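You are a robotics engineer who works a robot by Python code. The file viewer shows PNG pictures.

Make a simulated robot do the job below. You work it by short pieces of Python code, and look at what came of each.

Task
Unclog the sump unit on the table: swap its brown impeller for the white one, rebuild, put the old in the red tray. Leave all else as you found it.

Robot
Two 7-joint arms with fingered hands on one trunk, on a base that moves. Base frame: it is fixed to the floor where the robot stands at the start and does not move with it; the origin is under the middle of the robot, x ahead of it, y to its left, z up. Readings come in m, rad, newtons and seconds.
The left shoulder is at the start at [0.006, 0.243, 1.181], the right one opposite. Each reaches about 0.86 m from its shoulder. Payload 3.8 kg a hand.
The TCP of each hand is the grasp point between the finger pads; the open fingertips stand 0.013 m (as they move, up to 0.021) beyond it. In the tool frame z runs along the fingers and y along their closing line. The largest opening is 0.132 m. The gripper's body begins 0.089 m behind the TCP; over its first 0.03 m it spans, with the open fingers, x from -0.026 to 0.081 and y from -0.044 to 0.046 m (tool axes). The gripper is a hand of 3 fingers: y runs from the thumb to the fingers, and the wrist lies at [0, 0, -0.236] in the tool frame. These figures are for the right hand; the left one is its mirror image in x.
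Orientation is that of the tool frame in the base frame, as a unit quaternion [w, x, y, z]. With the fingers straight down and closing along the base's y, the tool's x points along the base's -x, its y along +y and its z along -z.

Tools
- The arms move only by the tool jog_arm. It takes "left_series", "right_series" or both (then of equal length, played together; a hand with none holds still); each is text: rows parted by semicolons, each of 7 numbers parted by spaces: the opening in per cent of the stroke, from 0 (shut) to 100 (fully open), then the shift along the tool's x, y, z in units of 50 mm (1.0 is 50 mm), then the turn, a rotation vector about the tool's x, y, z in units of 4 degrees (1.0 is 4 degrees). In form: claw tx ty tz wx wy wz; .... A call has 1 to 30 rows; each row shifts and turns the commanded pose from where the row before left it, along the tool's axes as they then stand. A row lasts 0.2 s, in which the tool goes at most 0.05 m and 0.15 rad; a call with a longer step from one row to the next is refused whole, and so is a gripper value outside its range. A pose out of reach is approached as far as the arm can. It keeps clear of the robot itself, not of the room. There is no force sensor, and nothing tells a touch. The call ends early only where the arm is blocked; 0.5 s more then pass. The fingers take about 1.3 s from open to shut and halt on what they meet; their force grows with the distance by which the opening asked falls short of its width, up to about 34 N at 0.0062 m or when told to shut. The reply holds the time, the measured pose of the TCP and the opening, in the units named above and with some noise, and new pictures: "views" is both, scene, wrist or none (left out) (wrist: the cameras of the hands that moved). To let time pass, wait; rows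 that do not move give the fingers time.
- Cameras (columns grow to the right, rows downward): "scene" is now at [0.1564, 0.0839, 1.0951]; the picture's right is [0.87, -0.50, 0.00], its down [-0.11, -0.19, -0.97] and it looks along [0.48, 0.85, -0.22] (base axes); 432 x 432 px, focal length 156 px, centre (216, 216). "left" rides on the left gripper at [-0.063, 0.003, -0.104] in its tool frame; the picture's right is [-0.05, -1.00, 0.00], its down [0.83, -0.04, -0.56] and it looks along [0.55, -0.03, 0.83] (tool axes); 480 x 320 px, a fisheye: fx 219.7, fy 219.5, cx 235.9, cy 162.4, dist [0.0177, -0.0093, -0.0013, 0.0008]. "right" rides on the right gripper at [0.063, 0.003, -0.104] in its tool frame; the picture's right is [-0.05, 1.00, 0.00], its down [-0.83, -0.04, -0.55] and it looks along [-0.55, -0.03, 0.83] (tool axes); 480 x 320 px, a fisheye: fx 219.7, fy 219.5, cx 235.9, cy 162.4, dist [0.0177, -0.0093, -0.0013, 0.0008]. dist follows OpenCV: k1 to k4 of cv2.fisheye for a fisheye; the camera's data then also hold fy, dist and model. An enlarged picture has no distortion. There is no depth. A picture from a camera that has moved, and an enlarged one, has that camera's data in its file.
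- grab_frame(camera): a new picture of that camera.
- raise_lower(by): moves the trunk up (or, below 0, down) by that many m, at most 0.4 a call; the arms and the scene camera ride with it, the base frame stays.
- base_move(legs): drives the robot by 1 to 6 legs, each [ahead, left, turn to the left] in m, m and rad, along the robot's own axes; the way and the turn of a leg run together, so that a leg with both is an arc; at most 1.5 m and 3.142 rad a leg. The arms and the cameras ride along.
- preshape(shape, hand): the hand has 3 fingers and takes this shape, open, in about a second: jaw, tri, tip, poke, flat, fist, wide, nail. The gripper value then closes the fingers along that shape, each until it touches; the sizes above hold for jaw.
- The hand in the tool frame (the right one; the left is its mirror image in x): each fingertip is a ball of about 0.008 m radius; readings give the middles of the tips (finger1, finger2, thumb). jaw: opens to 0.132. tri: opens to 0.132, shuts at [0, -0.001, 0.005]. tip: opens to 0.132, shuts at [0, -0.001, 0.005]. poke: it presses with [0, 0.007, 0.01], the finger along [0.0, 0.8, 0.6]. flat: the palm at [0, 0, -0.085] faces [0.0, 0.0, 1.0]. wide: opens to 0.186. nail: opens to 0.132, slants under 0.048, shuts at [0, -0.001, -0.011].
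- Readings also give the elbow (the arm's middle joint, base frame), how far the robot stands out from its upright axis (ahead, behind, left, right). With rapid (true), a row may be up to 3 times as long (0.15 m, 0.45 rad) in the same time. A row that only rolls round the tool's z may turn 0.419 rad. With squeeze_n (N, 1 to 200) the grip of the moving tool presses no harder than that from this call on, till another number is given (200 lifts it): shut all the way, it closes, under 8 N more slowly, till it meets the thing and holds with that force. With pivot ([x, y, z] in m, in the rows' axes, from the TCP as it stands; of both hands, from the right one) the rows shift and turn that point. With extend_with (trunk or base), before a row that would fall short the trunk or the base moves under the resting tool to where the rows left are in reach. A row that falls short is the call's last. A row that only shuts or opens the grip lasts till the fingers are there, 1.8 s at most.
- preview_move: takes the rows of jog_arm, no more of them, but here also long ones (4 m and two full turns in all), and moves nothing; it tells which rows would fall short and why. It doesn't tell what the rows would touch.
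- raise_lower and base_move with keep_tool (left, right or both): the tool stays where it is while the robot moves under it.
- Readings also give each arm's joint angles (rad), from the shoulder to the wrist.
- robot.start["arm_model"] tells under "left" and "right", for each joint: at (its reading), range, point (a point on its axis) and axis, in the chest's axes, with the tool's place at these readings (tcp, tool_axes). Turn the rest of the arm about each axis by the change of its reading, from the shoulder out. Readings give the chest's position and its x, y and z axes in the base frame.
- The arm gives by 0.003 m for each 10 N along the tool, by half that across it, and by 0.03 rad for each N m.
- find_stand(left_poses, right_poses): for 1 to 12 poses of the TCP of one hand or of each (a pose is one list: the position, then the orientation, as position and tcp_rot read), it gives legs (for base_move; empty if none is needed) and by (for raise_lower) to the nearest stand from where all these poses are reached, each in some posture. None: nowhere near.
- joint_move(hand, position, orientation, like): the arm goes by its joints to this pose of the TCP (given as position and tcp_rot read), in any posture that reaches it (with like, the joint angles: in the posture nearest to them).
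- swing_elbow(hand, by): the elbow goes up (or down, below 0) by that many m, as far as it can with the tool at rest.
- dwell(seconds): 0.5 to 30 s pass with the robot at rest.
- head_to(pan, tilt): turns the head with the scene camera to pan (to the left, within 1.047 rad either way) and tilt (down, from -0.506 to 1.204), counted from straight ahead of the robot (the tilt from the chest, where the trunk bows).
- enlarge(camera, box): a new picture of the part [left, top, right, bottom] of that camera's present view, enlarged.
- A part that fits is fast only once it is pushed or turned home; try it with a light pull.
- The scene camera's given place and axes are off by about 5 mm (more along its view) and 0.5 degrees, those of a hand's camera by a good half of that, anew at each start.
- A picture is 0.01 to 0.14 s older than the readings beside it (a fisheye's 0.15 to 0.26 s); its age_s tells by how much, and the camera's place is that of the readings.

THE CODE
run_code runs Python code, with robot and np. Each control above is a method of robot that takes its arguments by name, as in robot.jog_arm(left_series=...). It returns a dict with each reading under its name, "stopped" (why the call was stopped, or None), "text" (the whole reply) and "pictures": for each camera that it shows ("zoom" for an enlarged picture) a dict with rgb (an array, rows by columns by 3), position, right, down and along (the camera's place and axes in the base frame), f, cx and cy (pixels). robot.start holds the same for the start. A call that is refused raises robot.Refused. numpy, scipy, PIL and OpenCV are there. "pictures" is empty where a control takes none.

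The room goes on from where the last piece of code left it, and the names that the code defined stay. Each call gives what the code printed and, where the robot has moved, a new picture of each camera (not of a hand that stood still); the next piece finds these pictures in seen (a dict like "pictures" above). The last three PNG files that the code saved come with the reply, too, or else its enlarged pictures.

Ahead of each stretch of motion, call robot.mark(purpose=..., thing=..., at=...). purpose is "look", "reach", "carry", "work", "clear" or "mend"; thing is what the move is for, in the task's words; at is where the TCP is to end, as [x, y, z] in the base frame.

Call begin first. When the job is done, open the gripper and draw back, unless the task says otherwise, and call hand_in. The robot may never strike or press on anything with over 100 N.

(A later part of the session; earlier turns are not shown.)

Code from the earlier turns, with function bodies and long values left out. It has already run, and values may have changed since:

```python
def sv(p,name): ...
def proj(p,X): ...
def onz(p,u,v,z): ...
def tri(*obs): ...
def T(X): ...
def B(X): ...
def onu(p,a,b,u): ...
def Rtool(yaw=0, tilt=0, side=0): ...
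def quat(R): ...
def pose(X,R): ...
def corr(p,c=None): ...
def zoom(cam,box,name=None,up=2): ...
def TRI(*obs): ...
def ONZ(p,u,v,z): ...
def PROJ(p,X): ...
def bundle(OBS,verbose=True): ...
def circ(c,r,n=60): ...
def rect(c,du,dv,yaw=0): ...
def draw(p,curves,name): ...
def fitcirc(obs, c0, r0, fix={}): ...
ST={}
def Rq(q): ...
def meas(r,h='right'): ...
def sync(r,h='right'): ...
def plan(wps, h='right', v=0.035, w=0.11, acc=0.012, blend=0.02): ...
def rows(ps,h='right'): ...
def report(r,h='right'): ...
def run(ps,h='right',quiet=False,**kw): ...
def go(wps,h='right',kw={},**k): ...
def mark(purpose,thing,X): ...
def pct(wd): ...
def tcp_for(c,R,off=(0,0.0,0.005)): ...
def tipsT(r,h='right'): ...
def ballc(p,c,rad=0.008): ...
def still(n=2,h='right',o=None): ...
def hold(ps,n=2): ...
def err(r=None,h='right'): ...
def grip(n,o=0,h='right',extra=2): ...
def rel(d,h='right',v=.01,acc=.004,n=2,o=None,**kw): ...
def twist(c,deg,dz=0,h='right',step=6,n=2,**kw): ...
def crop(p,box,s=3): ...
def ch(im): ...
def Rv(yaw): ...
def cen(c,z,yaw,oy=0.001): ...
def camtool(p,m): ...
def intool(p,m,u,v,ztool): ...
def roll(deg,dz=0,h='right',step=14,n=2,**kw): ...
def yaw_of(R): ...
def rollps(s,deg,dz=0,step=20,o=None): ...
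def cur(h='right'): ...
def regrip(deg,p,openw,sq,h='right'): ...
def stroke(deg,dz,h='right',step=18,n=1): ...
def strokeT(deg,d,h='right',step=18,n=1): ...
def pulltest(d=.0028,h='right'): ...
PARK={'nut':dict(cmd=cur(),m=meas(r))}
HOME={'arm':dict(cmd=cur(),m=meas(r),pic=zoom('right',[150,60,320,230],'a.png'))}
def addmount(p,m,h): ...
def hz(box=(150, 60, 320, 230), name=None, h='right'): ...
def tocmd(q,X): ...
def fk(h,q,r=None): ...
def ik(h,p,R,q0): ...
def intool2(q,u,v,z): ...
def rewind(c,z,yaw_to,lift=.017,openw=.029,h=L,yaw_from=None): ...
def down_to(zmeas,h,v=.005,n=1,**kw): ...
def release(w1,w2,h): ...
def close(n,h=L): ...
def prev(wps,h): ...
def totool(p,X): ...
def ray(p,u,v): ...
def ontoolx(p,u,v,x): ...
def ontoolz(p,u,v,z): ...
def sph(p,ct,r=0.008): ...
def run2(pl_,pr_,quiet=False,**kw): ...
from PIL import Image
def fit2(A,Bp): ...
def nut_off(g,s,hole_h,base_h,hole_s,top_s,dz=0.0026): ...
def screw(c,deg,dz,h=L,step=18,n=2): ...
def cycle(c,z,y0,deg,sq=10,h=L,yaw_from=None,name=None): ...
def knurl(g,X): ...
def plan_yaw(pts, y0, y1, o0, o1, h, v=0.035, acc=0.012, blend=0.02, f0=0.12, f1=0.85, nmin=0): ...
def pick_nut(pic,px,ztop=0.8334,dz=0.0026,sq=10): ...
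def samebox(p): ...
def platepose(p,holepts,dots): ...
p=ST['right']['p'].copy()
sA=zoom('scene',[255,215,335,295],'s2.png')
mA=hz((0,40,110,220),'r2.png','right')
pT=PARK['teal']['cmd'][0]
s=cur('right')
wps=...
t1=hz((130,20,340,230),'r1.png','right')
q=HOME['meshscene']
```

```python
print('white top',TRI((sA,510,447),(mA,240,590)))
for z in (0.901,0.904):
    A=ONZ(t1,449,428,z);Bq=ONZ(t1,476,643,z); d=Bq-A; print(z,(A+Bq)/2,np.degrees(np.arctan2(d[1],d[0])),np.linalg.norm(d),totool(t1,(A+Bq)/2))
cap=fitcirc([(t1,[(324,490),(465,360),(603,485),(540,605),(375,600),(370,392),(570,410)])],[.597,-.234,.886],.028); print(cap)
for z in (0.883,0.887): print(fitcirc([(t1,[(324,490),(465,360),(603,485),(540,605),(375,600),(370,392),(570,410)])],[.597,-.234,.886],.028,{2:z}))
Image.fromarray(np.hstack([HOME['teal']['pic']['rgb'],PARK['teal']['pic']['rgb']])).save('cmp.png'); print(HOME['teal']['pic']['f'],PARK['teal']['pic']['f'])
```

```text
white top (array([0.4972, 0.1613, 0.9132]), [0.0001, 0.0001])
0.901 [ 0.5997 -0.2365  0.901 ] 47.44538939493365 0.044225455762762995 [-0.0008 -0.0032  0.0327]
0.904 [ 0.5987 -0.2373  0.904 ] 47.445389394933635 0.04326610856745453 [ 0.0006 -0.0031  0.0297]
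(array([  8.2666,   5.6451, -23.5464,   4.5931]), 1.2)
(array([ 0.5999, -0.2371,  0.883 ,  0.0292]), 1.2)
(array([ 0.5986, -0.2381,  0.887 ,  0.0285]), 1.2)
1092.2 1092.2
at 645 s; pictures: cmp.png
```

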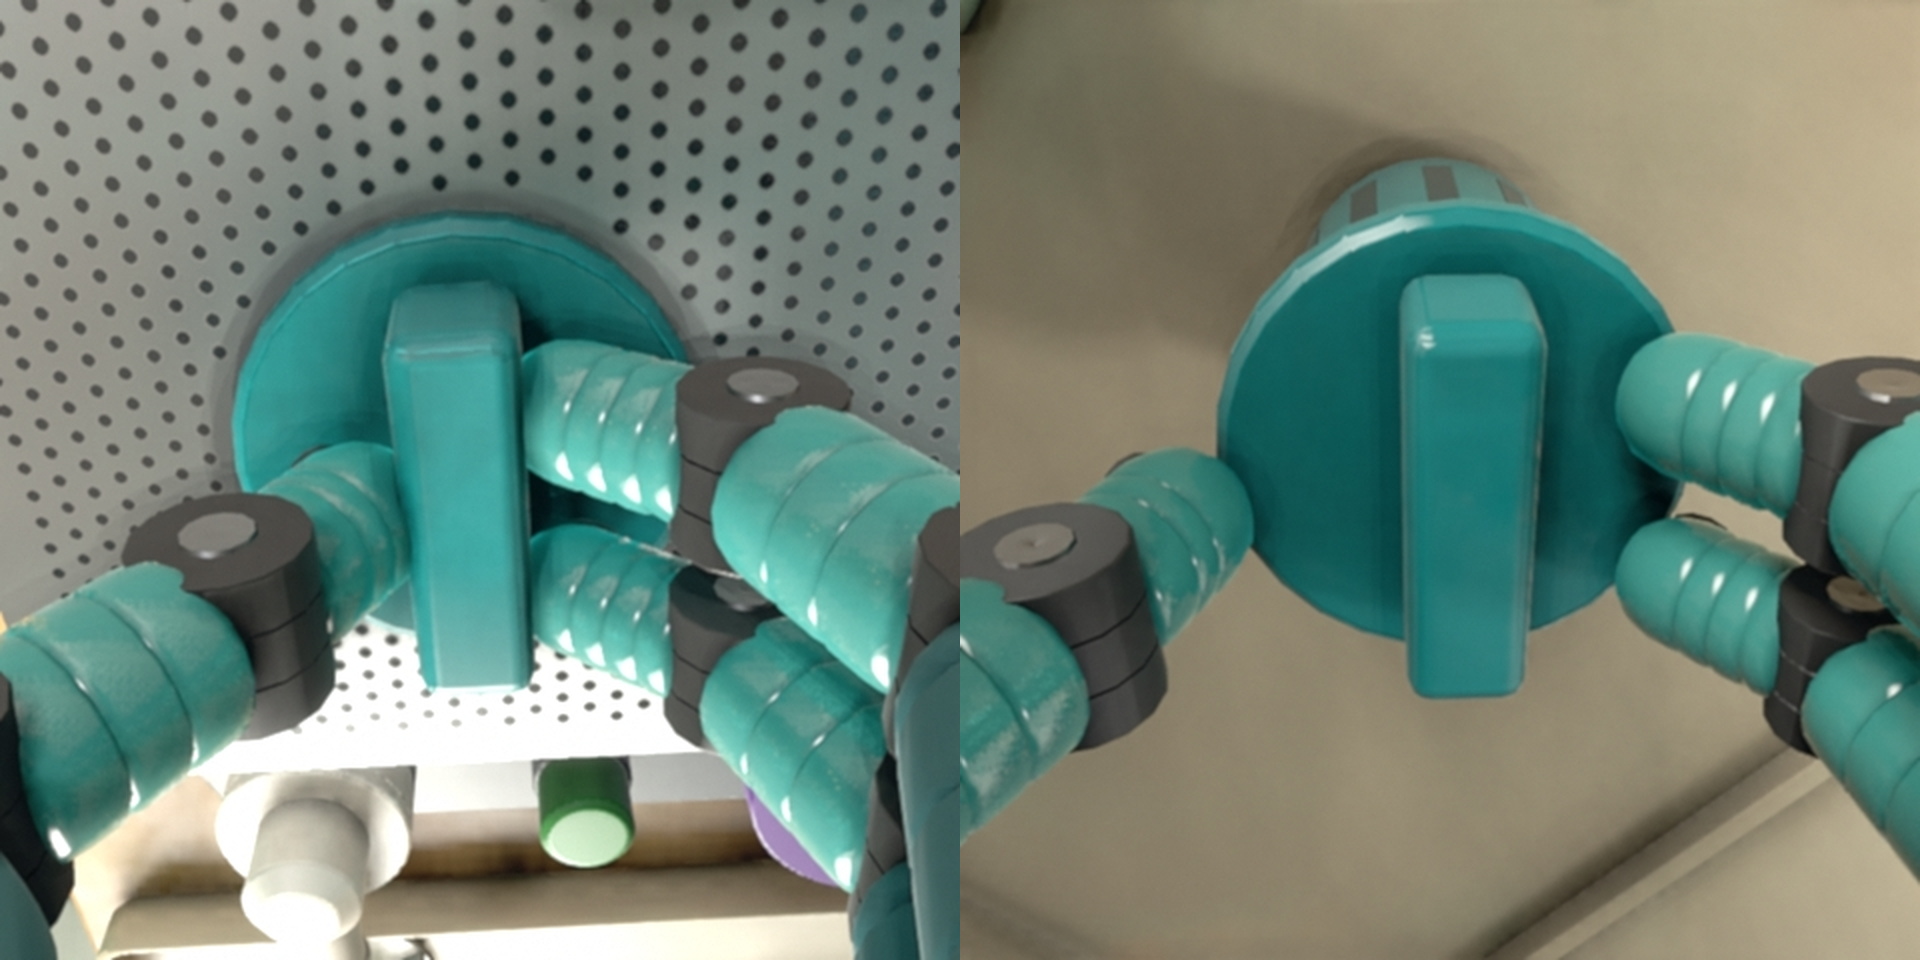

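```python
c=tocmd(t1,[0.5992,-0.2369,0.902]); print(c)
pt=np.array([c[0],c[1],0.8985])-T(Rv(47.4)@np.array([0,-0.0003,0]))
r=run(hold(plan([(pt+[0,0,.012],Rv(47.4),pct(.028)),(pt,None,pct(.024))],'right',v=.012,acc=.005),2),'right')
r=run([(ST['right']['p'],ST['right']['R'],0)]*4,'right',squeeze_n=20)
t2=hz((150,60,320,230),'r1.png','right'); print(t2['f'])
```

```text
[ 0.6002 -0.2342  0.8983]
t 646.3 stop None | tcp [ 0.5981 -0.2359  0.9016] err mm [-1.9 -1.9  3.1] rot deg [-0.2   0.43 -0.09] | w 0.0243 | elbow [ 0.311 -0.191  1.206]
  tips [[0.0119, 0.0197, 0.005], [-0.0117, 0.0196, 0.0047], [0.0004, -0.0211, 0.0043]] q [1.237, 1.403, -1.351, 1.101, 1.78, -1.325, -2.445]
t 648.1 stop None | tcp [ 0.598  -0.2361  0.9016] err mm [-1.9 -2.1  3.1] rot deg [-0.2   0.43 -0.09] | w 0.0114 | elbow [ 0.309 -0.193  1.207]
  tips [[0.0121, 0.0125, 0.0045], [-0.012, 0.0112, 0.0052], [-0.0001, -0.0132, 0.0027]] q [1.237, 1.403, -1.351, 1.101, 1.78, -1.325, -2.445]
1092.2
at 648 s; pictures: scene, right, r1.png
```

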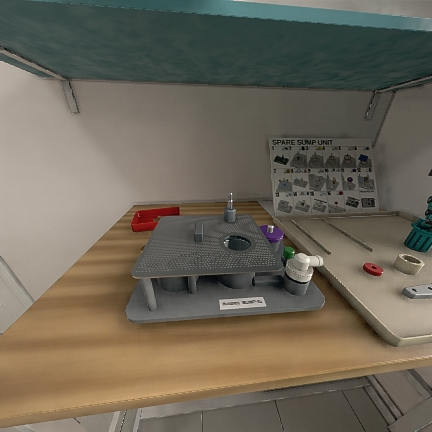

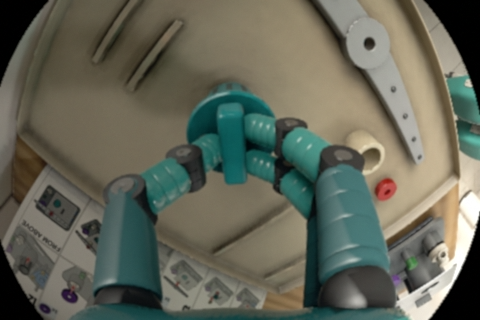

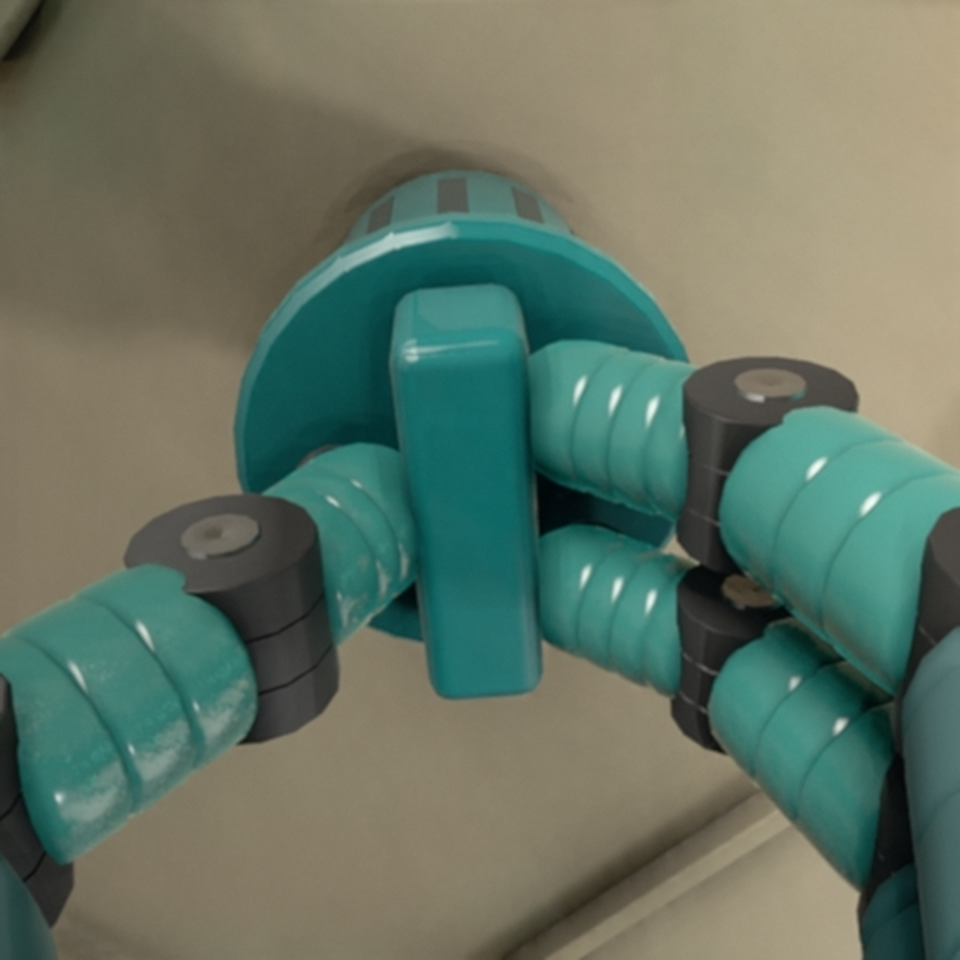

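```python
mark('carry','teal plug',[0.5376,0.2553,0.945])
s=cur('right'); cT=np.array([0.5378,0.2568])
wps=[(s[0]+[0,0,.04],None,None),((0.565,-0.12,0.985),Rv(50),None),((0.54,0.07,1.01),Rv(68),None),((cT[0],cT[1],1.01),Rv(90),None),((cT[0],cT[1],1.002),Rv(90),None)]
print(prev(wps,'right'))
r=run(hold(plan(wps,'right',v=.04,acc=.009,blend=.03),3),'right')
t3=hz((150,30,320,200),'r1.png','right')
s18=zoom('scene',[200,180,280,260],'s1.png')
```

```text
every row is in reach
right fingertips at the last pose, as now bent (base frame): [[0.378, 0.437, 0.998], [0.368, 0.459, 0.998], [0.396, 0.458, 1.0]]
t 652.4 stop None | tcp [0.5348 0.2555 1.003 ] err mm [-3.  -1.3  1. ] rot deg [ 0.19  0.12 -0.06] | w 0.0114 | elbow [ 0.445 -0.031  1.249]
  tips [[0.0121, 0.0125, 0.0045], [-0.012, 0.0112, 0.0052], [-0.0001, -0.0132, 0.0027]] q [1.698, 0.827, -1.316, 1.822, 1.717, -1.525, -1.789]
at 652 s; pictures: scene, right, r1.png, s1.png
```

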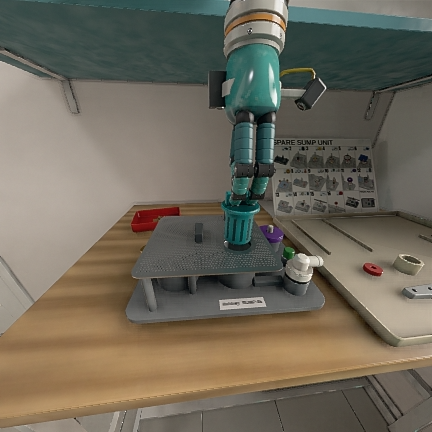

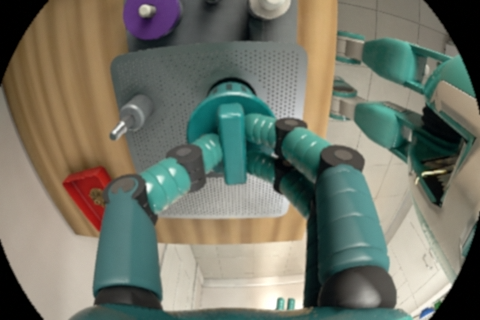

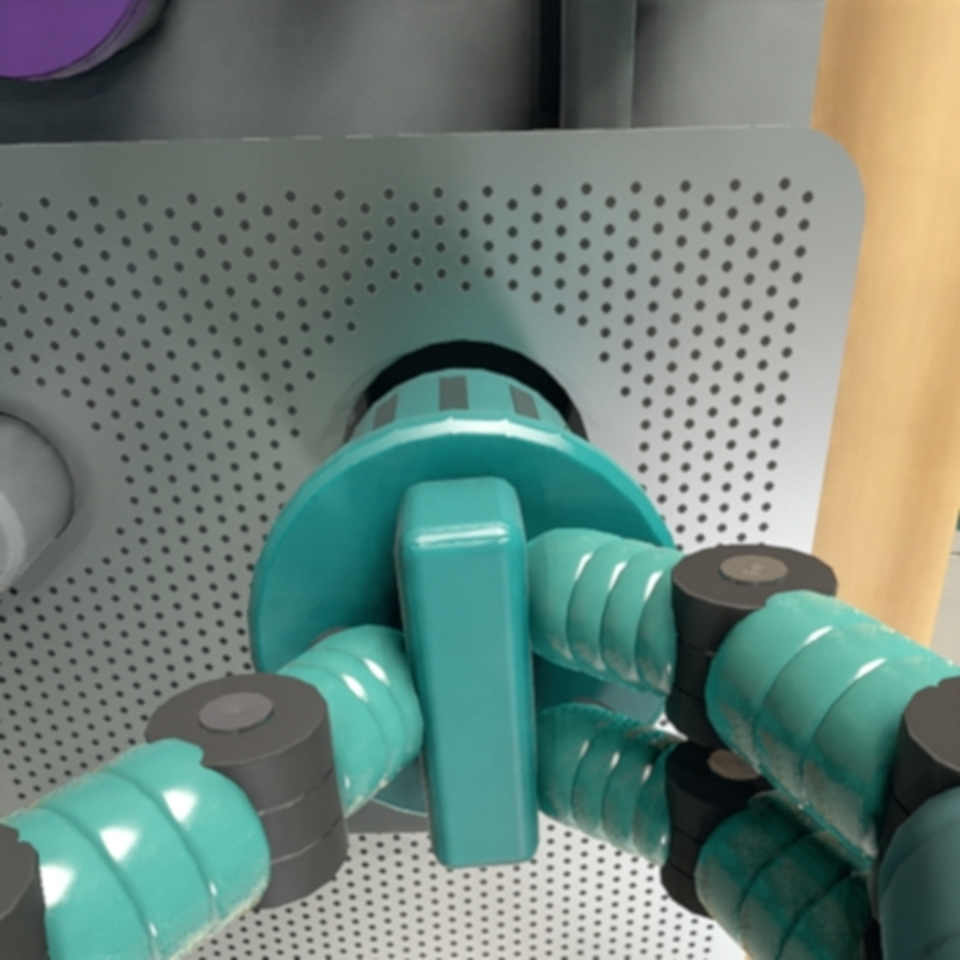

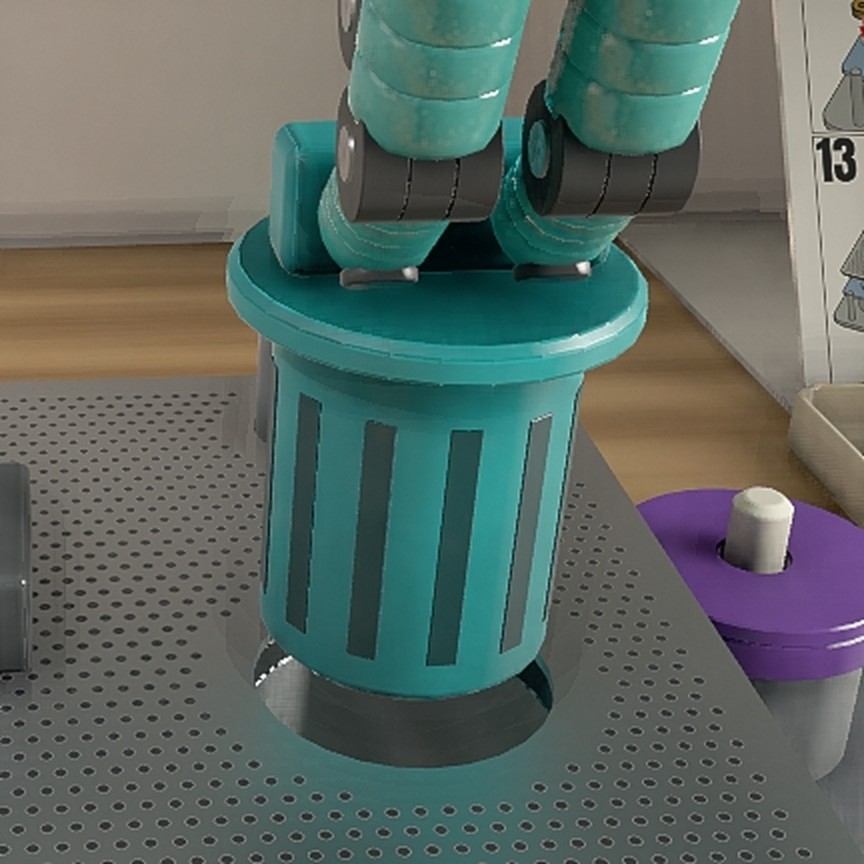

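```python
ho=fitcirc([(s18,[(254,690),(552,705),(410,768),(300,745),(510,749)]),(t3,[(465,341),(345,440),(586,440),(385,370),(545,370)])],[.5376,.2553,.918],.0235); print('hole',ho)
pb=fitcirc([(s18,[(262,620),(546,640),(400,698),(300,672),(500,683)]),(t3,[(463,369),(375,405),(552,405)])],[.5376,.2553,.927],.022); print('plug',pb)
draw(s18,[circ(ho[0][:3],ho[0][3]),circ(pb[0][:3],pb[0][3])],'s2.png')
draw(t3,[circ(ho[0][:3],ho[0][3]),circ(pb[0][:3],pb[0][3])],'r2.png')
```

```text
hole (array([0.5373, 0.2553, 0.9171, 0.0232]), 2.5)
plug (array([0.5373, 0.2557, 0.9286, 0.0217]), 2.3)
at 652 s; pictures: s2.png, r2.png
```

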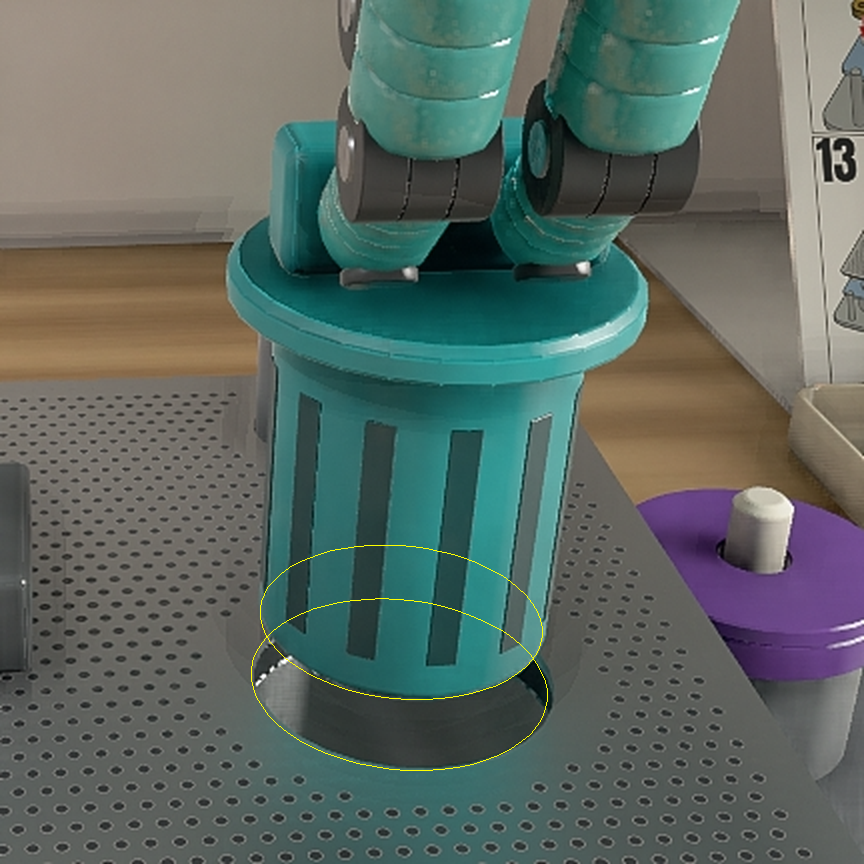

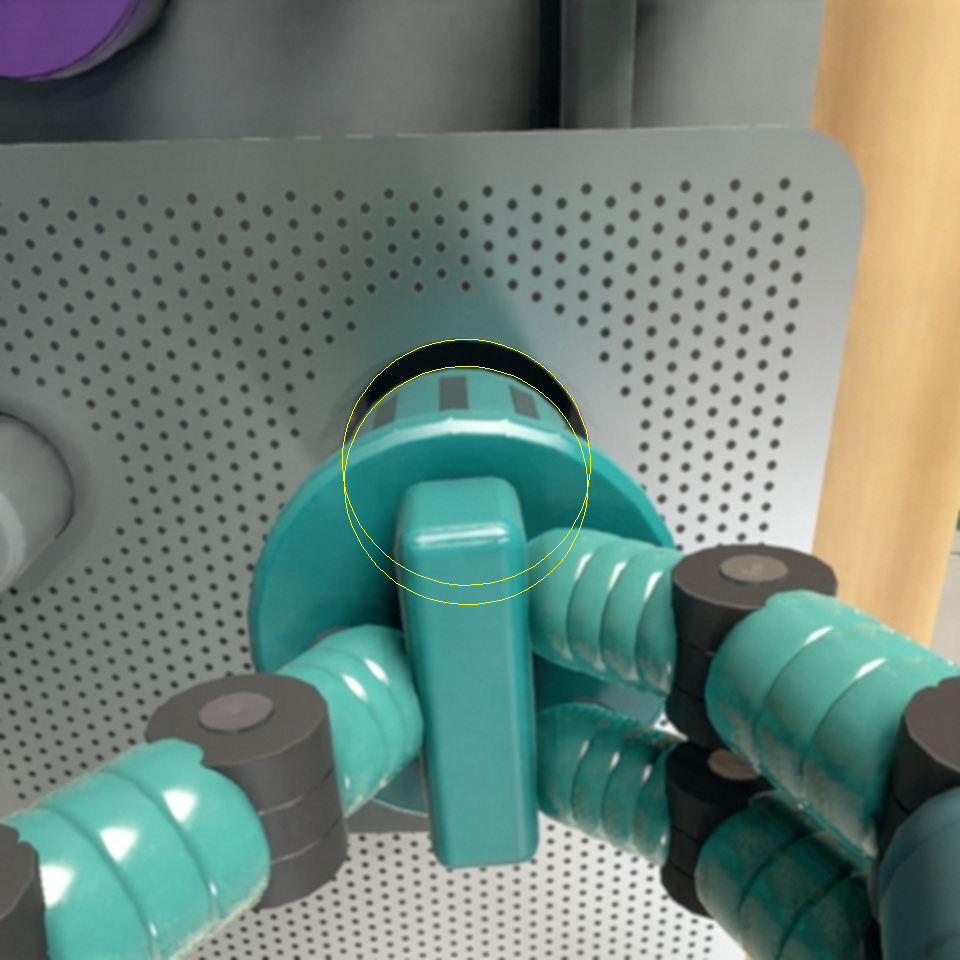

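```python
r=rel([0,-0.0002,-0.018],'right',v=.005,acc=.003,n=1)
e=err()
if e[2]<0.0035:
    p=ST['right']['p']+[0.0006,0,0]; p[2]=0.948
    r=run(hold(plan([(p,None,None)],'right',v=.008,acc=.004),2),'right')
t4=hz((150,60,320,230),'r1.png','right')
s19=zoom('scene',[207,210,267,270],'s1.png')
```

```text
t 653.8 stop None | tcp [0.5357 0.2546 0.9851] err mm [-2.1 -2.   1.1] rot deg [-0.38  0.16 -0.06] | w 0.0114 | elbow [ 0.445 -0.03   1.238]
  tips [[0.0121, 0.0125, 0.0045], [-0.012, 0.0112, 0.0052], [-0.0001, -0.0132, 0.0027]] q [1.67, 0.813, -1.335, 1.82, 1.684, -1.51, -1.785]
t 655.5 stop None | tcp [0.5361 0.2544 0.9488] err mm [-2.3 -2.2  0.8] rot deg [-0.38  0.16 -0.06] | w 0.0114 | elbow [ 0.447 -0.027  1.216]
  tips [[0.0121, 0.0125, 0.0045], [-0.012, 0.0112, 0.0052], [-0.0001, -0.0132, 0.0027]] q [1.613, 0.791, -1.368, 1.819, 1.614, -1.464, -1.78]
at 656 s; pictures: scene, right, r1.png, s1.png
```

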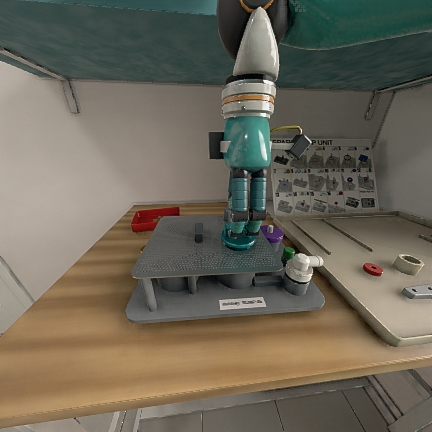

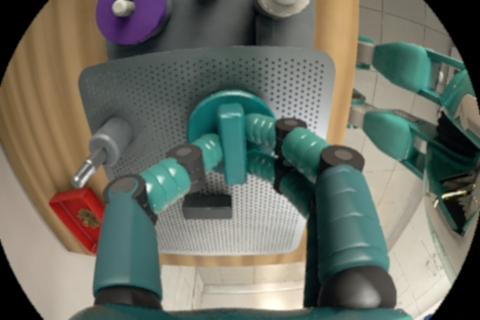

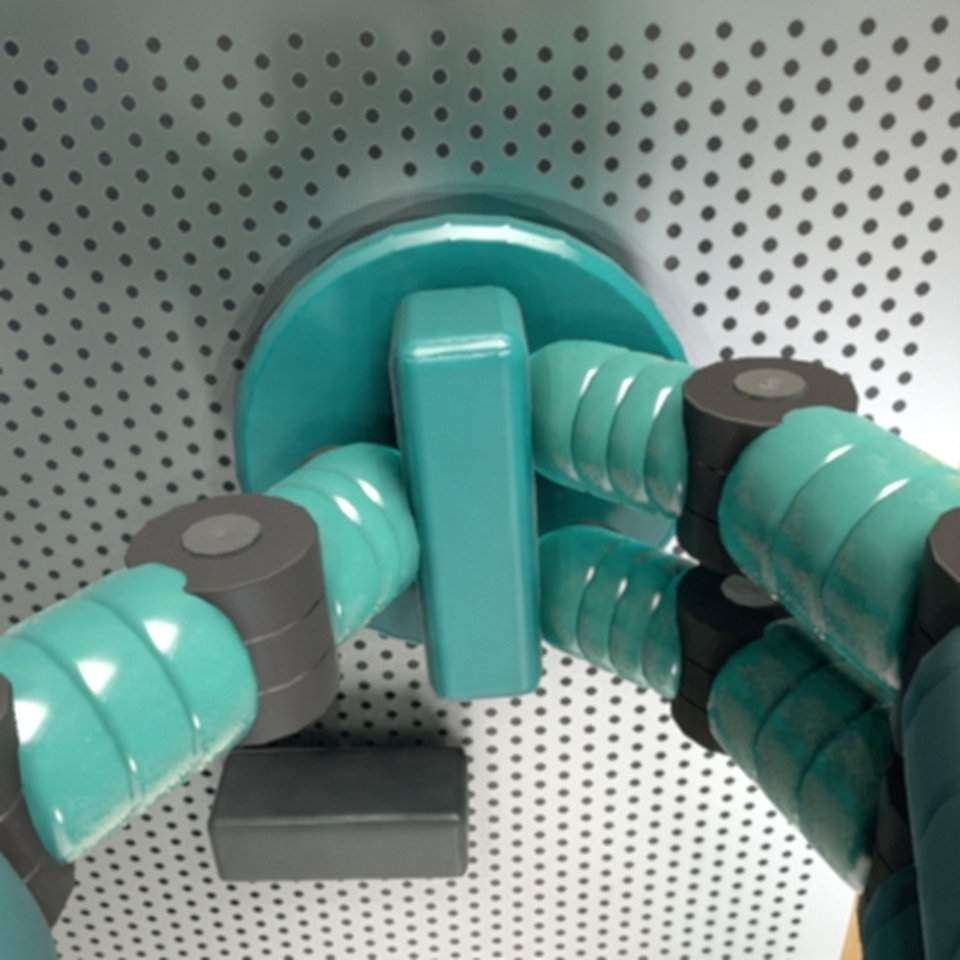

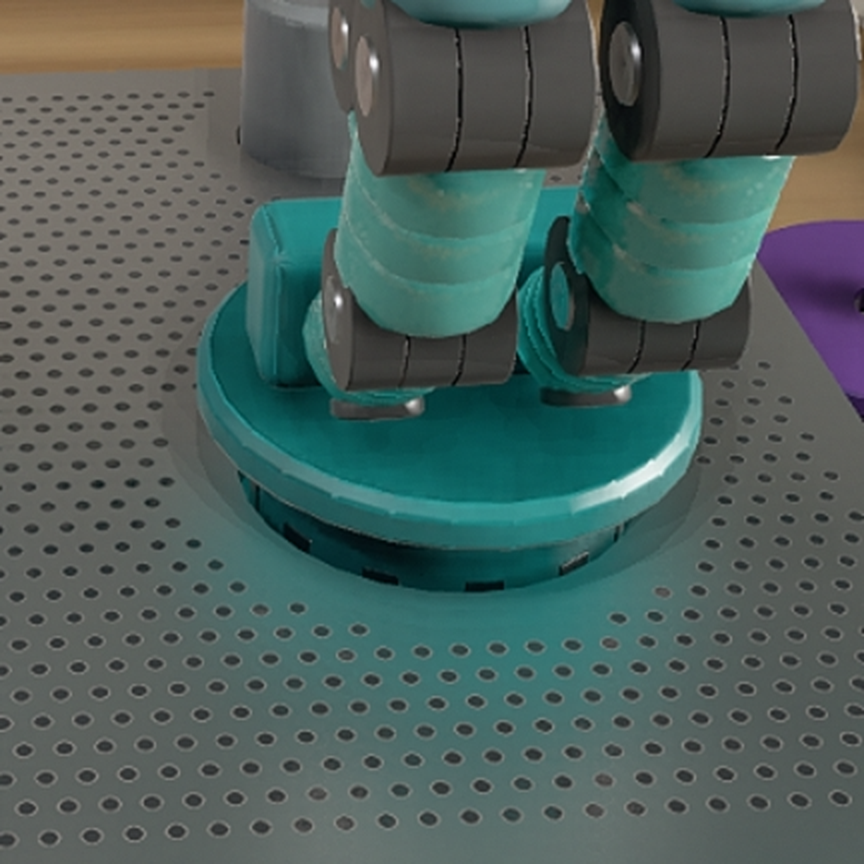

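```python
p=ST['right']['p']+[0.0004,0.0002,0]; p[2]=0.9405
r=run(hold(plan([(p,None,None)],'right',v=.002,acc=.002),2),'right')
t5=hz((150,60,320,230),'r1.png','right')
s20=zoom('scene',[207,210,267,270],'s1.png')
```

```text
t 656.8 stop None | tcp [0.537  0.255  0.9411] err mm [-1.8 -1.8  0.6] rot deg [-0.38  0.16 -0.06] | w 0.0113 | elbow [ 0.45  -0.028  1.215]
  tips [[0.0123, 0.0109, 0.0051], [-0.012, 0.0112, 0.0052], [-0.0003, -0.0142, 0.0036]] q [1.6, 0.785, -1.374, 1.817, 1.602, -1.456, -1.78]
at 657 s; pictures: scene, right, r1.png, s1.png
```

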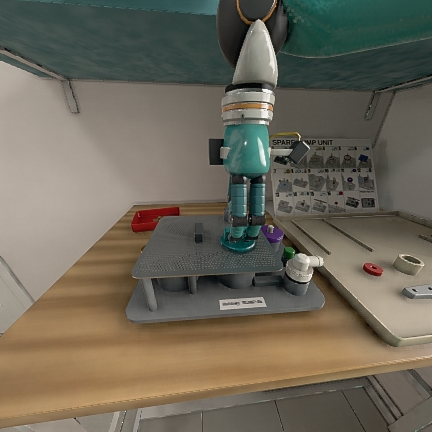

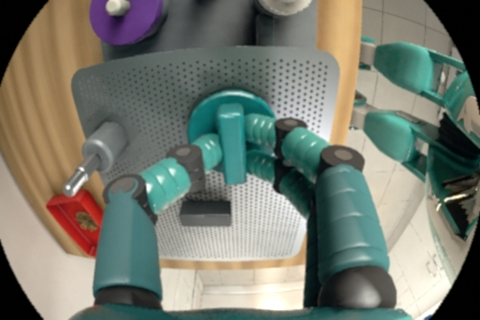

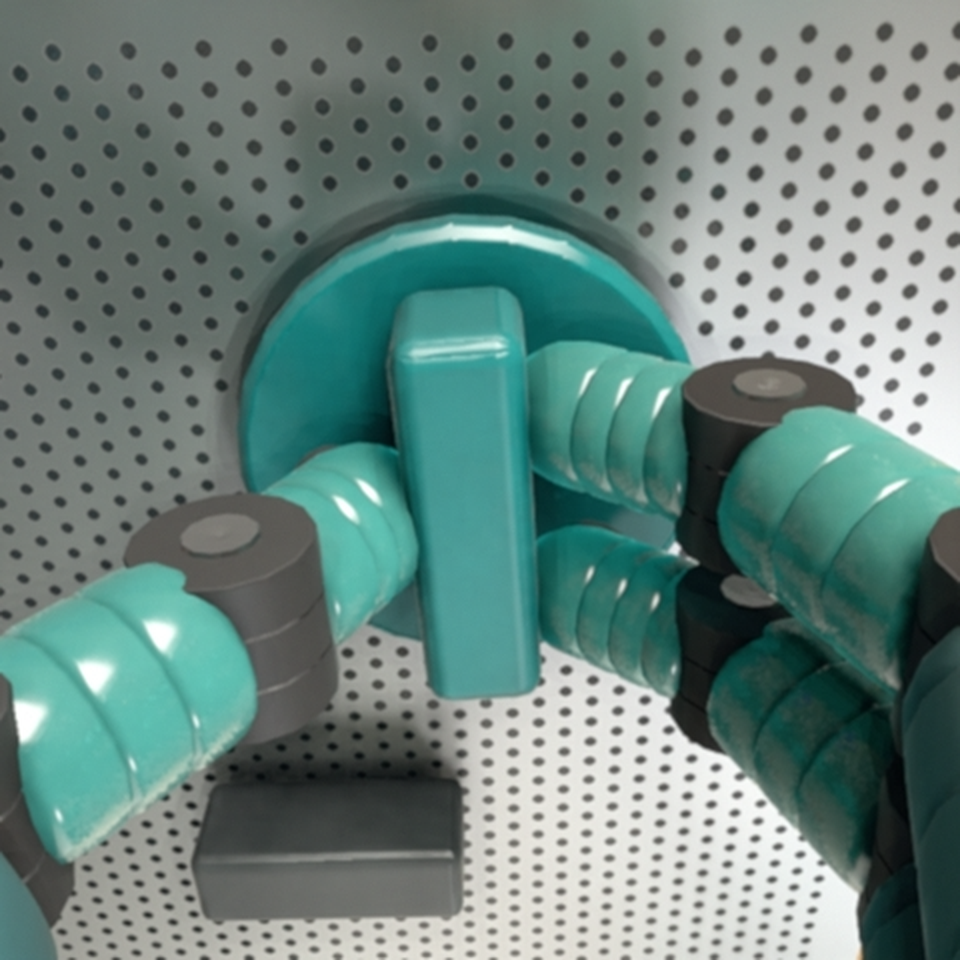

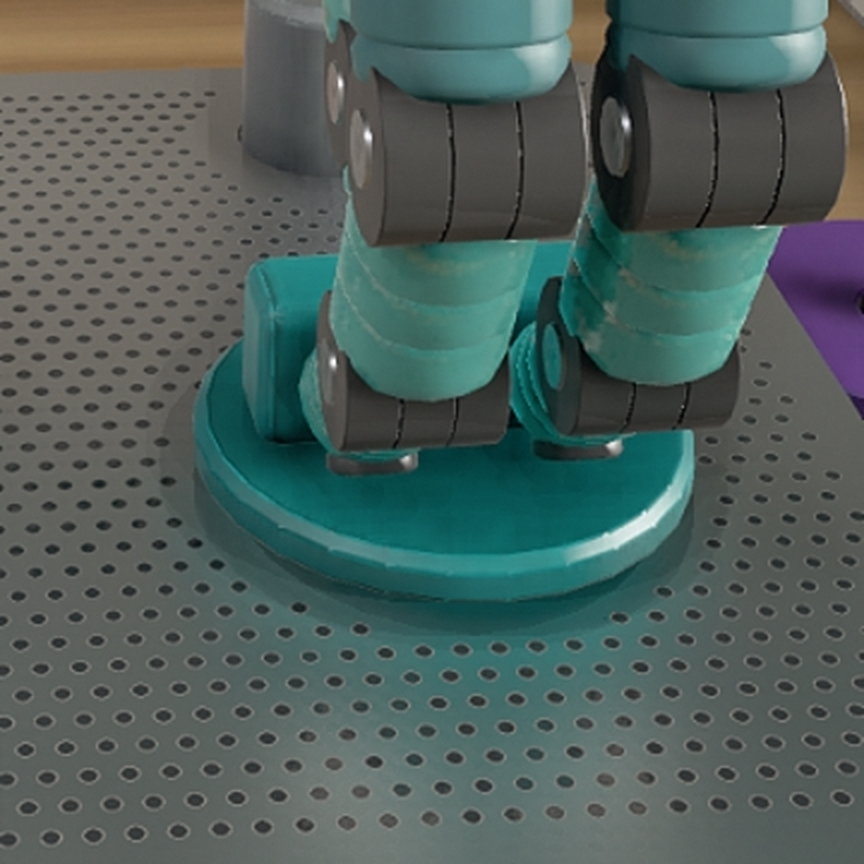

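```python
mark('work','teal plug',[0.5376,0.2553,0.939])
r=rel([0.0003,0.0003,-0.0018],'right',v=.001,acc=.001,n=1)
cT=ST['right']['p'][:2].copy()
r=twist(cT,-120,-0.0024,'right',step=8,n=2,rapid=True)
t6=hz((150,60,320,230),'r1.png','right')
s21=zoom('scene',[207,210,267,270],'s1.png')
```

```text
t 657.7 stop None | tcp [0.5372 0.2551 0.9407] err mm [-1.9 -2.   2. ] rot deg [-0.38  0.16 -0.06] | w 0.0114 | elbow [ 0.45  -0.028  1.215]
  tips [[0.0123, 0.0109, 0.0051], [-0.012, 0.0112, 0.0052], [0.0003, -0.0129, 0.0022]] q [1.599, 0.782, -1.374, 1.812, 1.602, -1.456, -1.782]
t 661.6 stop None | tcp [0.5375 0.2548 0.9384] err mm [-1.6 -2.3  2.1] rot deg [-0.   -0.26 -0.14] | w 0.0115 | elbow [ 0.446 -0.025  1.216]
  tips [[0.0118, 0.0114, 0.004], [-0.012, 0.0112, 0.0052], [0.0003, -0.0138, 0.0027]] q [1.616, 0.787, -1.401, 1.819, 1.602, -1.426, 0.321]
at 662 s; pictures: scene, right, r1.png, s1.png
```

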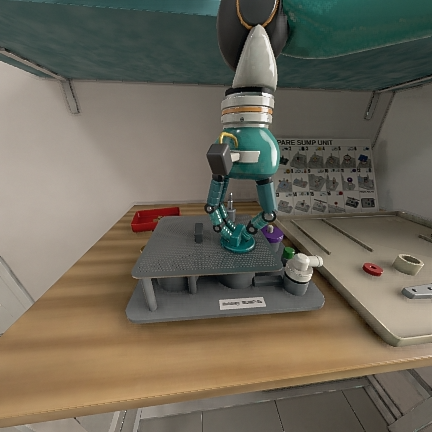

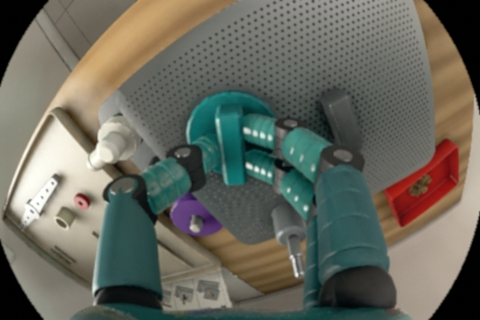

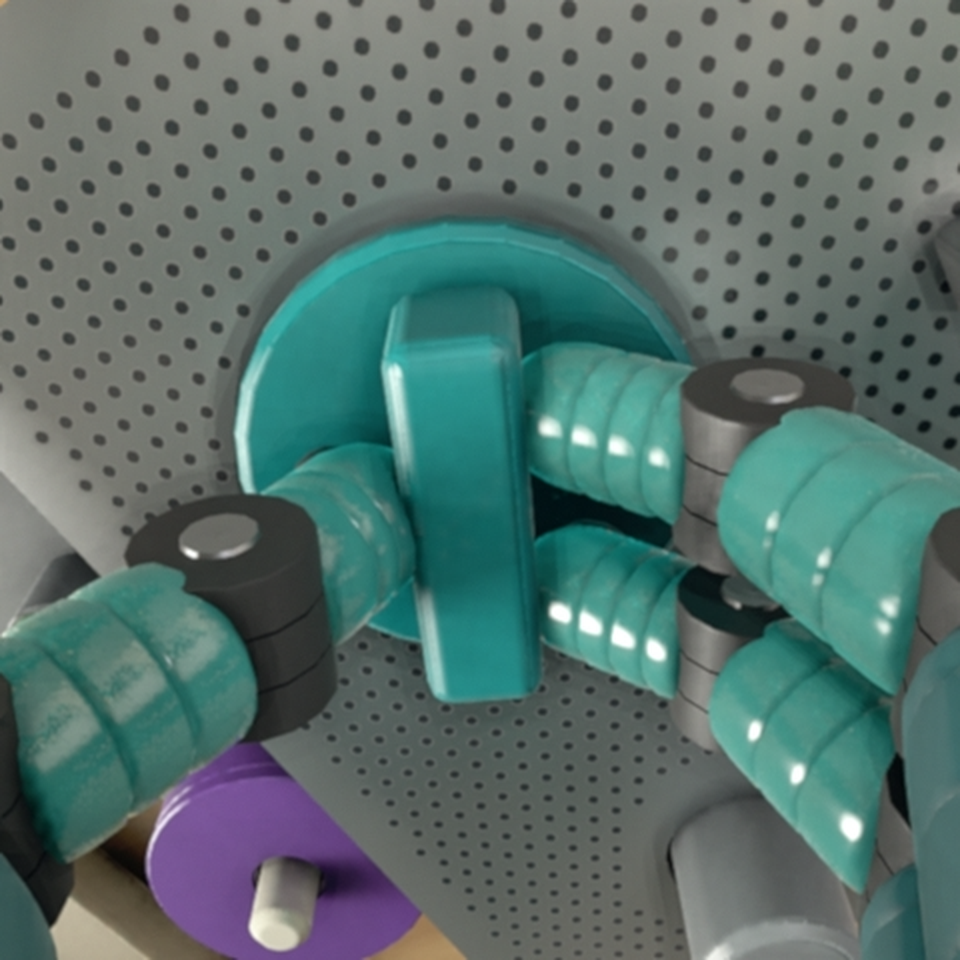

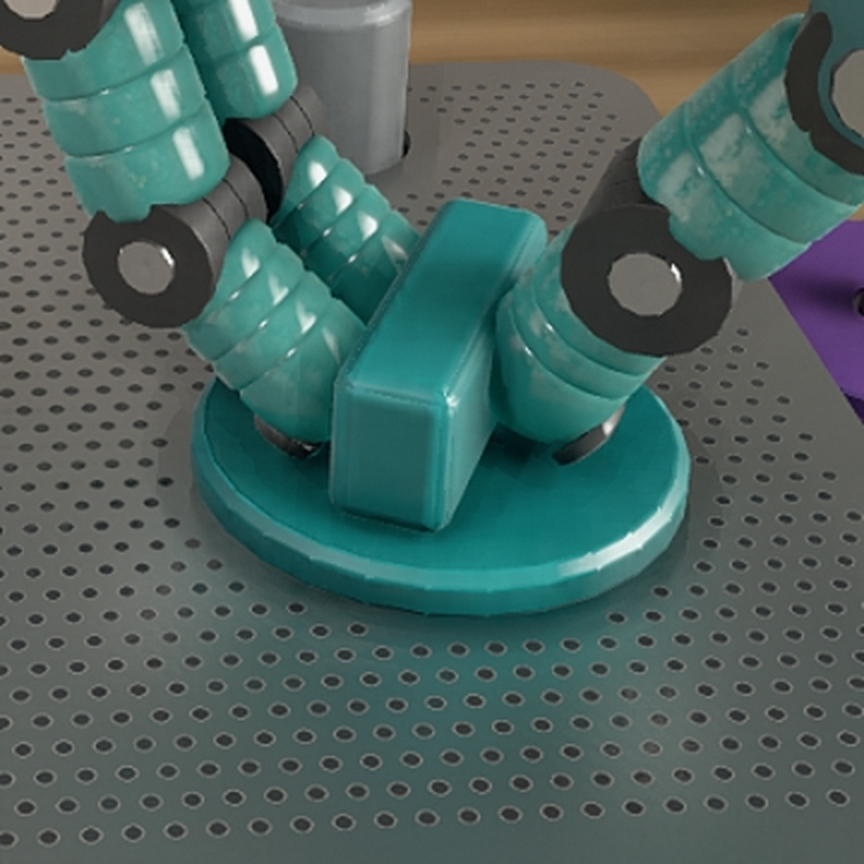

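```python
r=twist(cT,-30,-0.0006,'right',step=6,n=2)
t7=hz((150,60,320,230),'r1.png','right')
s22=zoom('scene',[207,210,267,270],'s1.png')
```

```text
t 663.5 stop None | tcp [0.5377 0.2545 0.9379] err mm [-1.4 -2.6  2.2] rot deg [ 0.    0.   -0.05] | w 0.0115 | elbow [ 0.445 -0.025  1.218]
  tips [[0.0118, 0.0114, 0.004], [-0.012, 0.0112, 0.0052], [0.0003, -0.0138, 0.0027]] q [1.621, 0.787, -1.412, 1.813, 1.611, -1.419, 0.836]
at 664 s; pictures: scene, right, r1.png, s1.png
```

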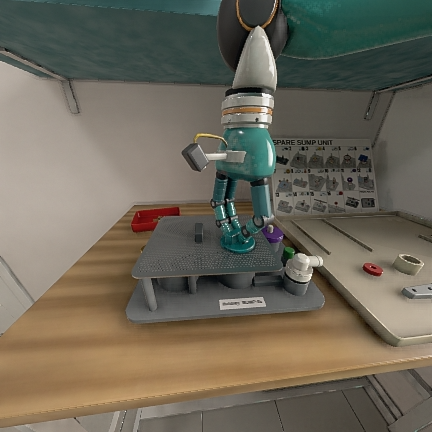

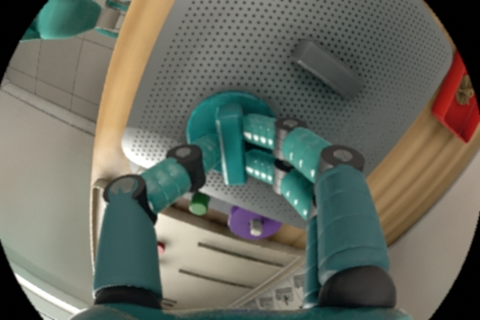

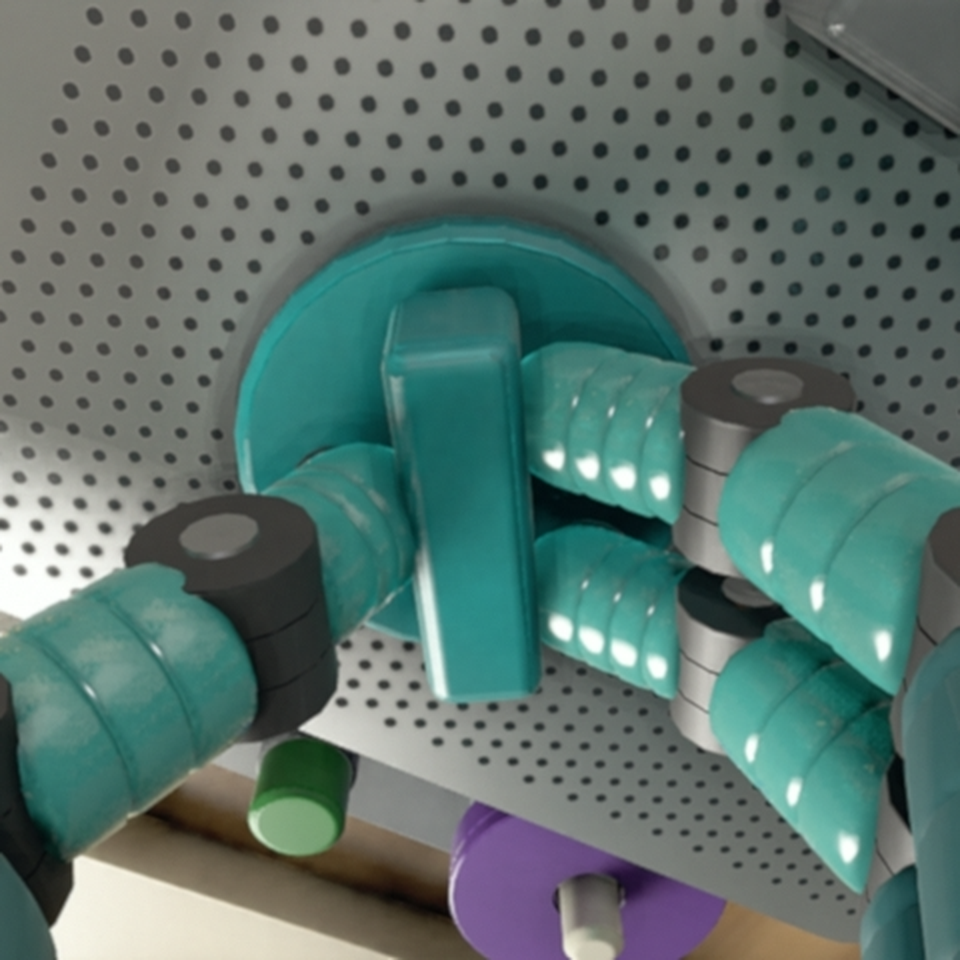

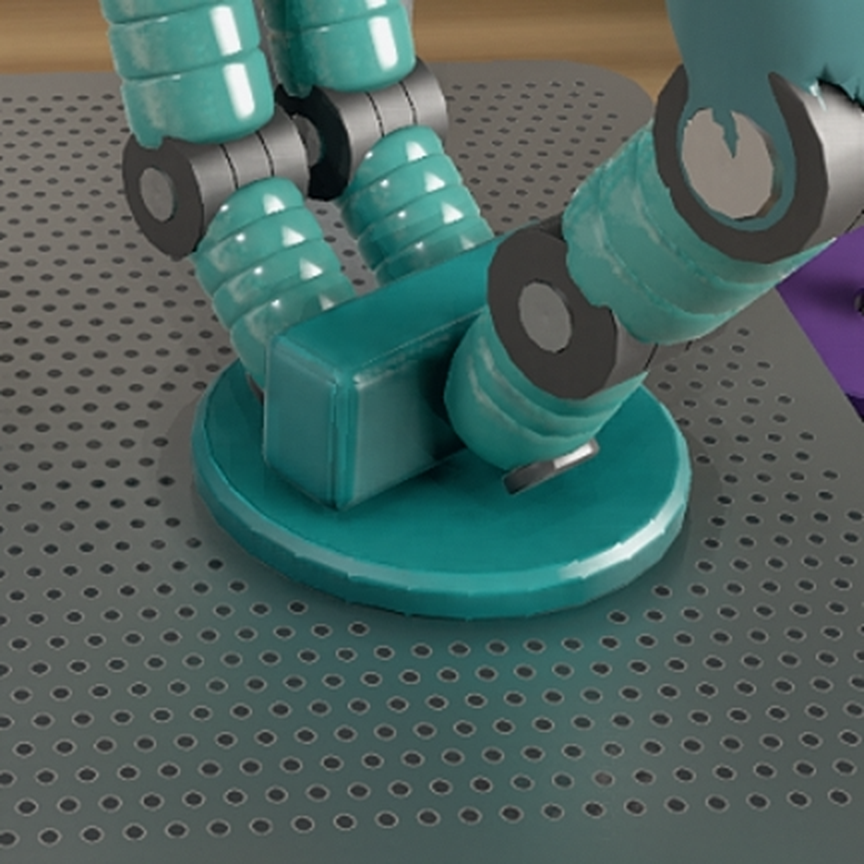

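```python
r=twist(cT,-34,-0.0006,'right',step=5,n=2)
t8=hz((150,60,320,230),'r1.png','right')
s23=zoom('scene',[207,210,267,270],'s1.png')
```

```text
t 665.8 stop None | tcp [0.5373 0.2544 0.9381] err mm [-1.8 -2.7  3. ] rot deg [ 0.02 -0.26  0.22] | w 0.0109 | elbow [ 0.449 -0.026  1.218]
  tips [[0.0118, 0.0106, 0.0044], [-0.012, 0.0112, 0.0052], [0.0003, -0.0138, 0.0027]] q [1.613, 0.791, -1.403, 1.819, 1.602, -1.422, 1.428]
at 666 s; pictures: scene, right, r1.png, s1.png
```

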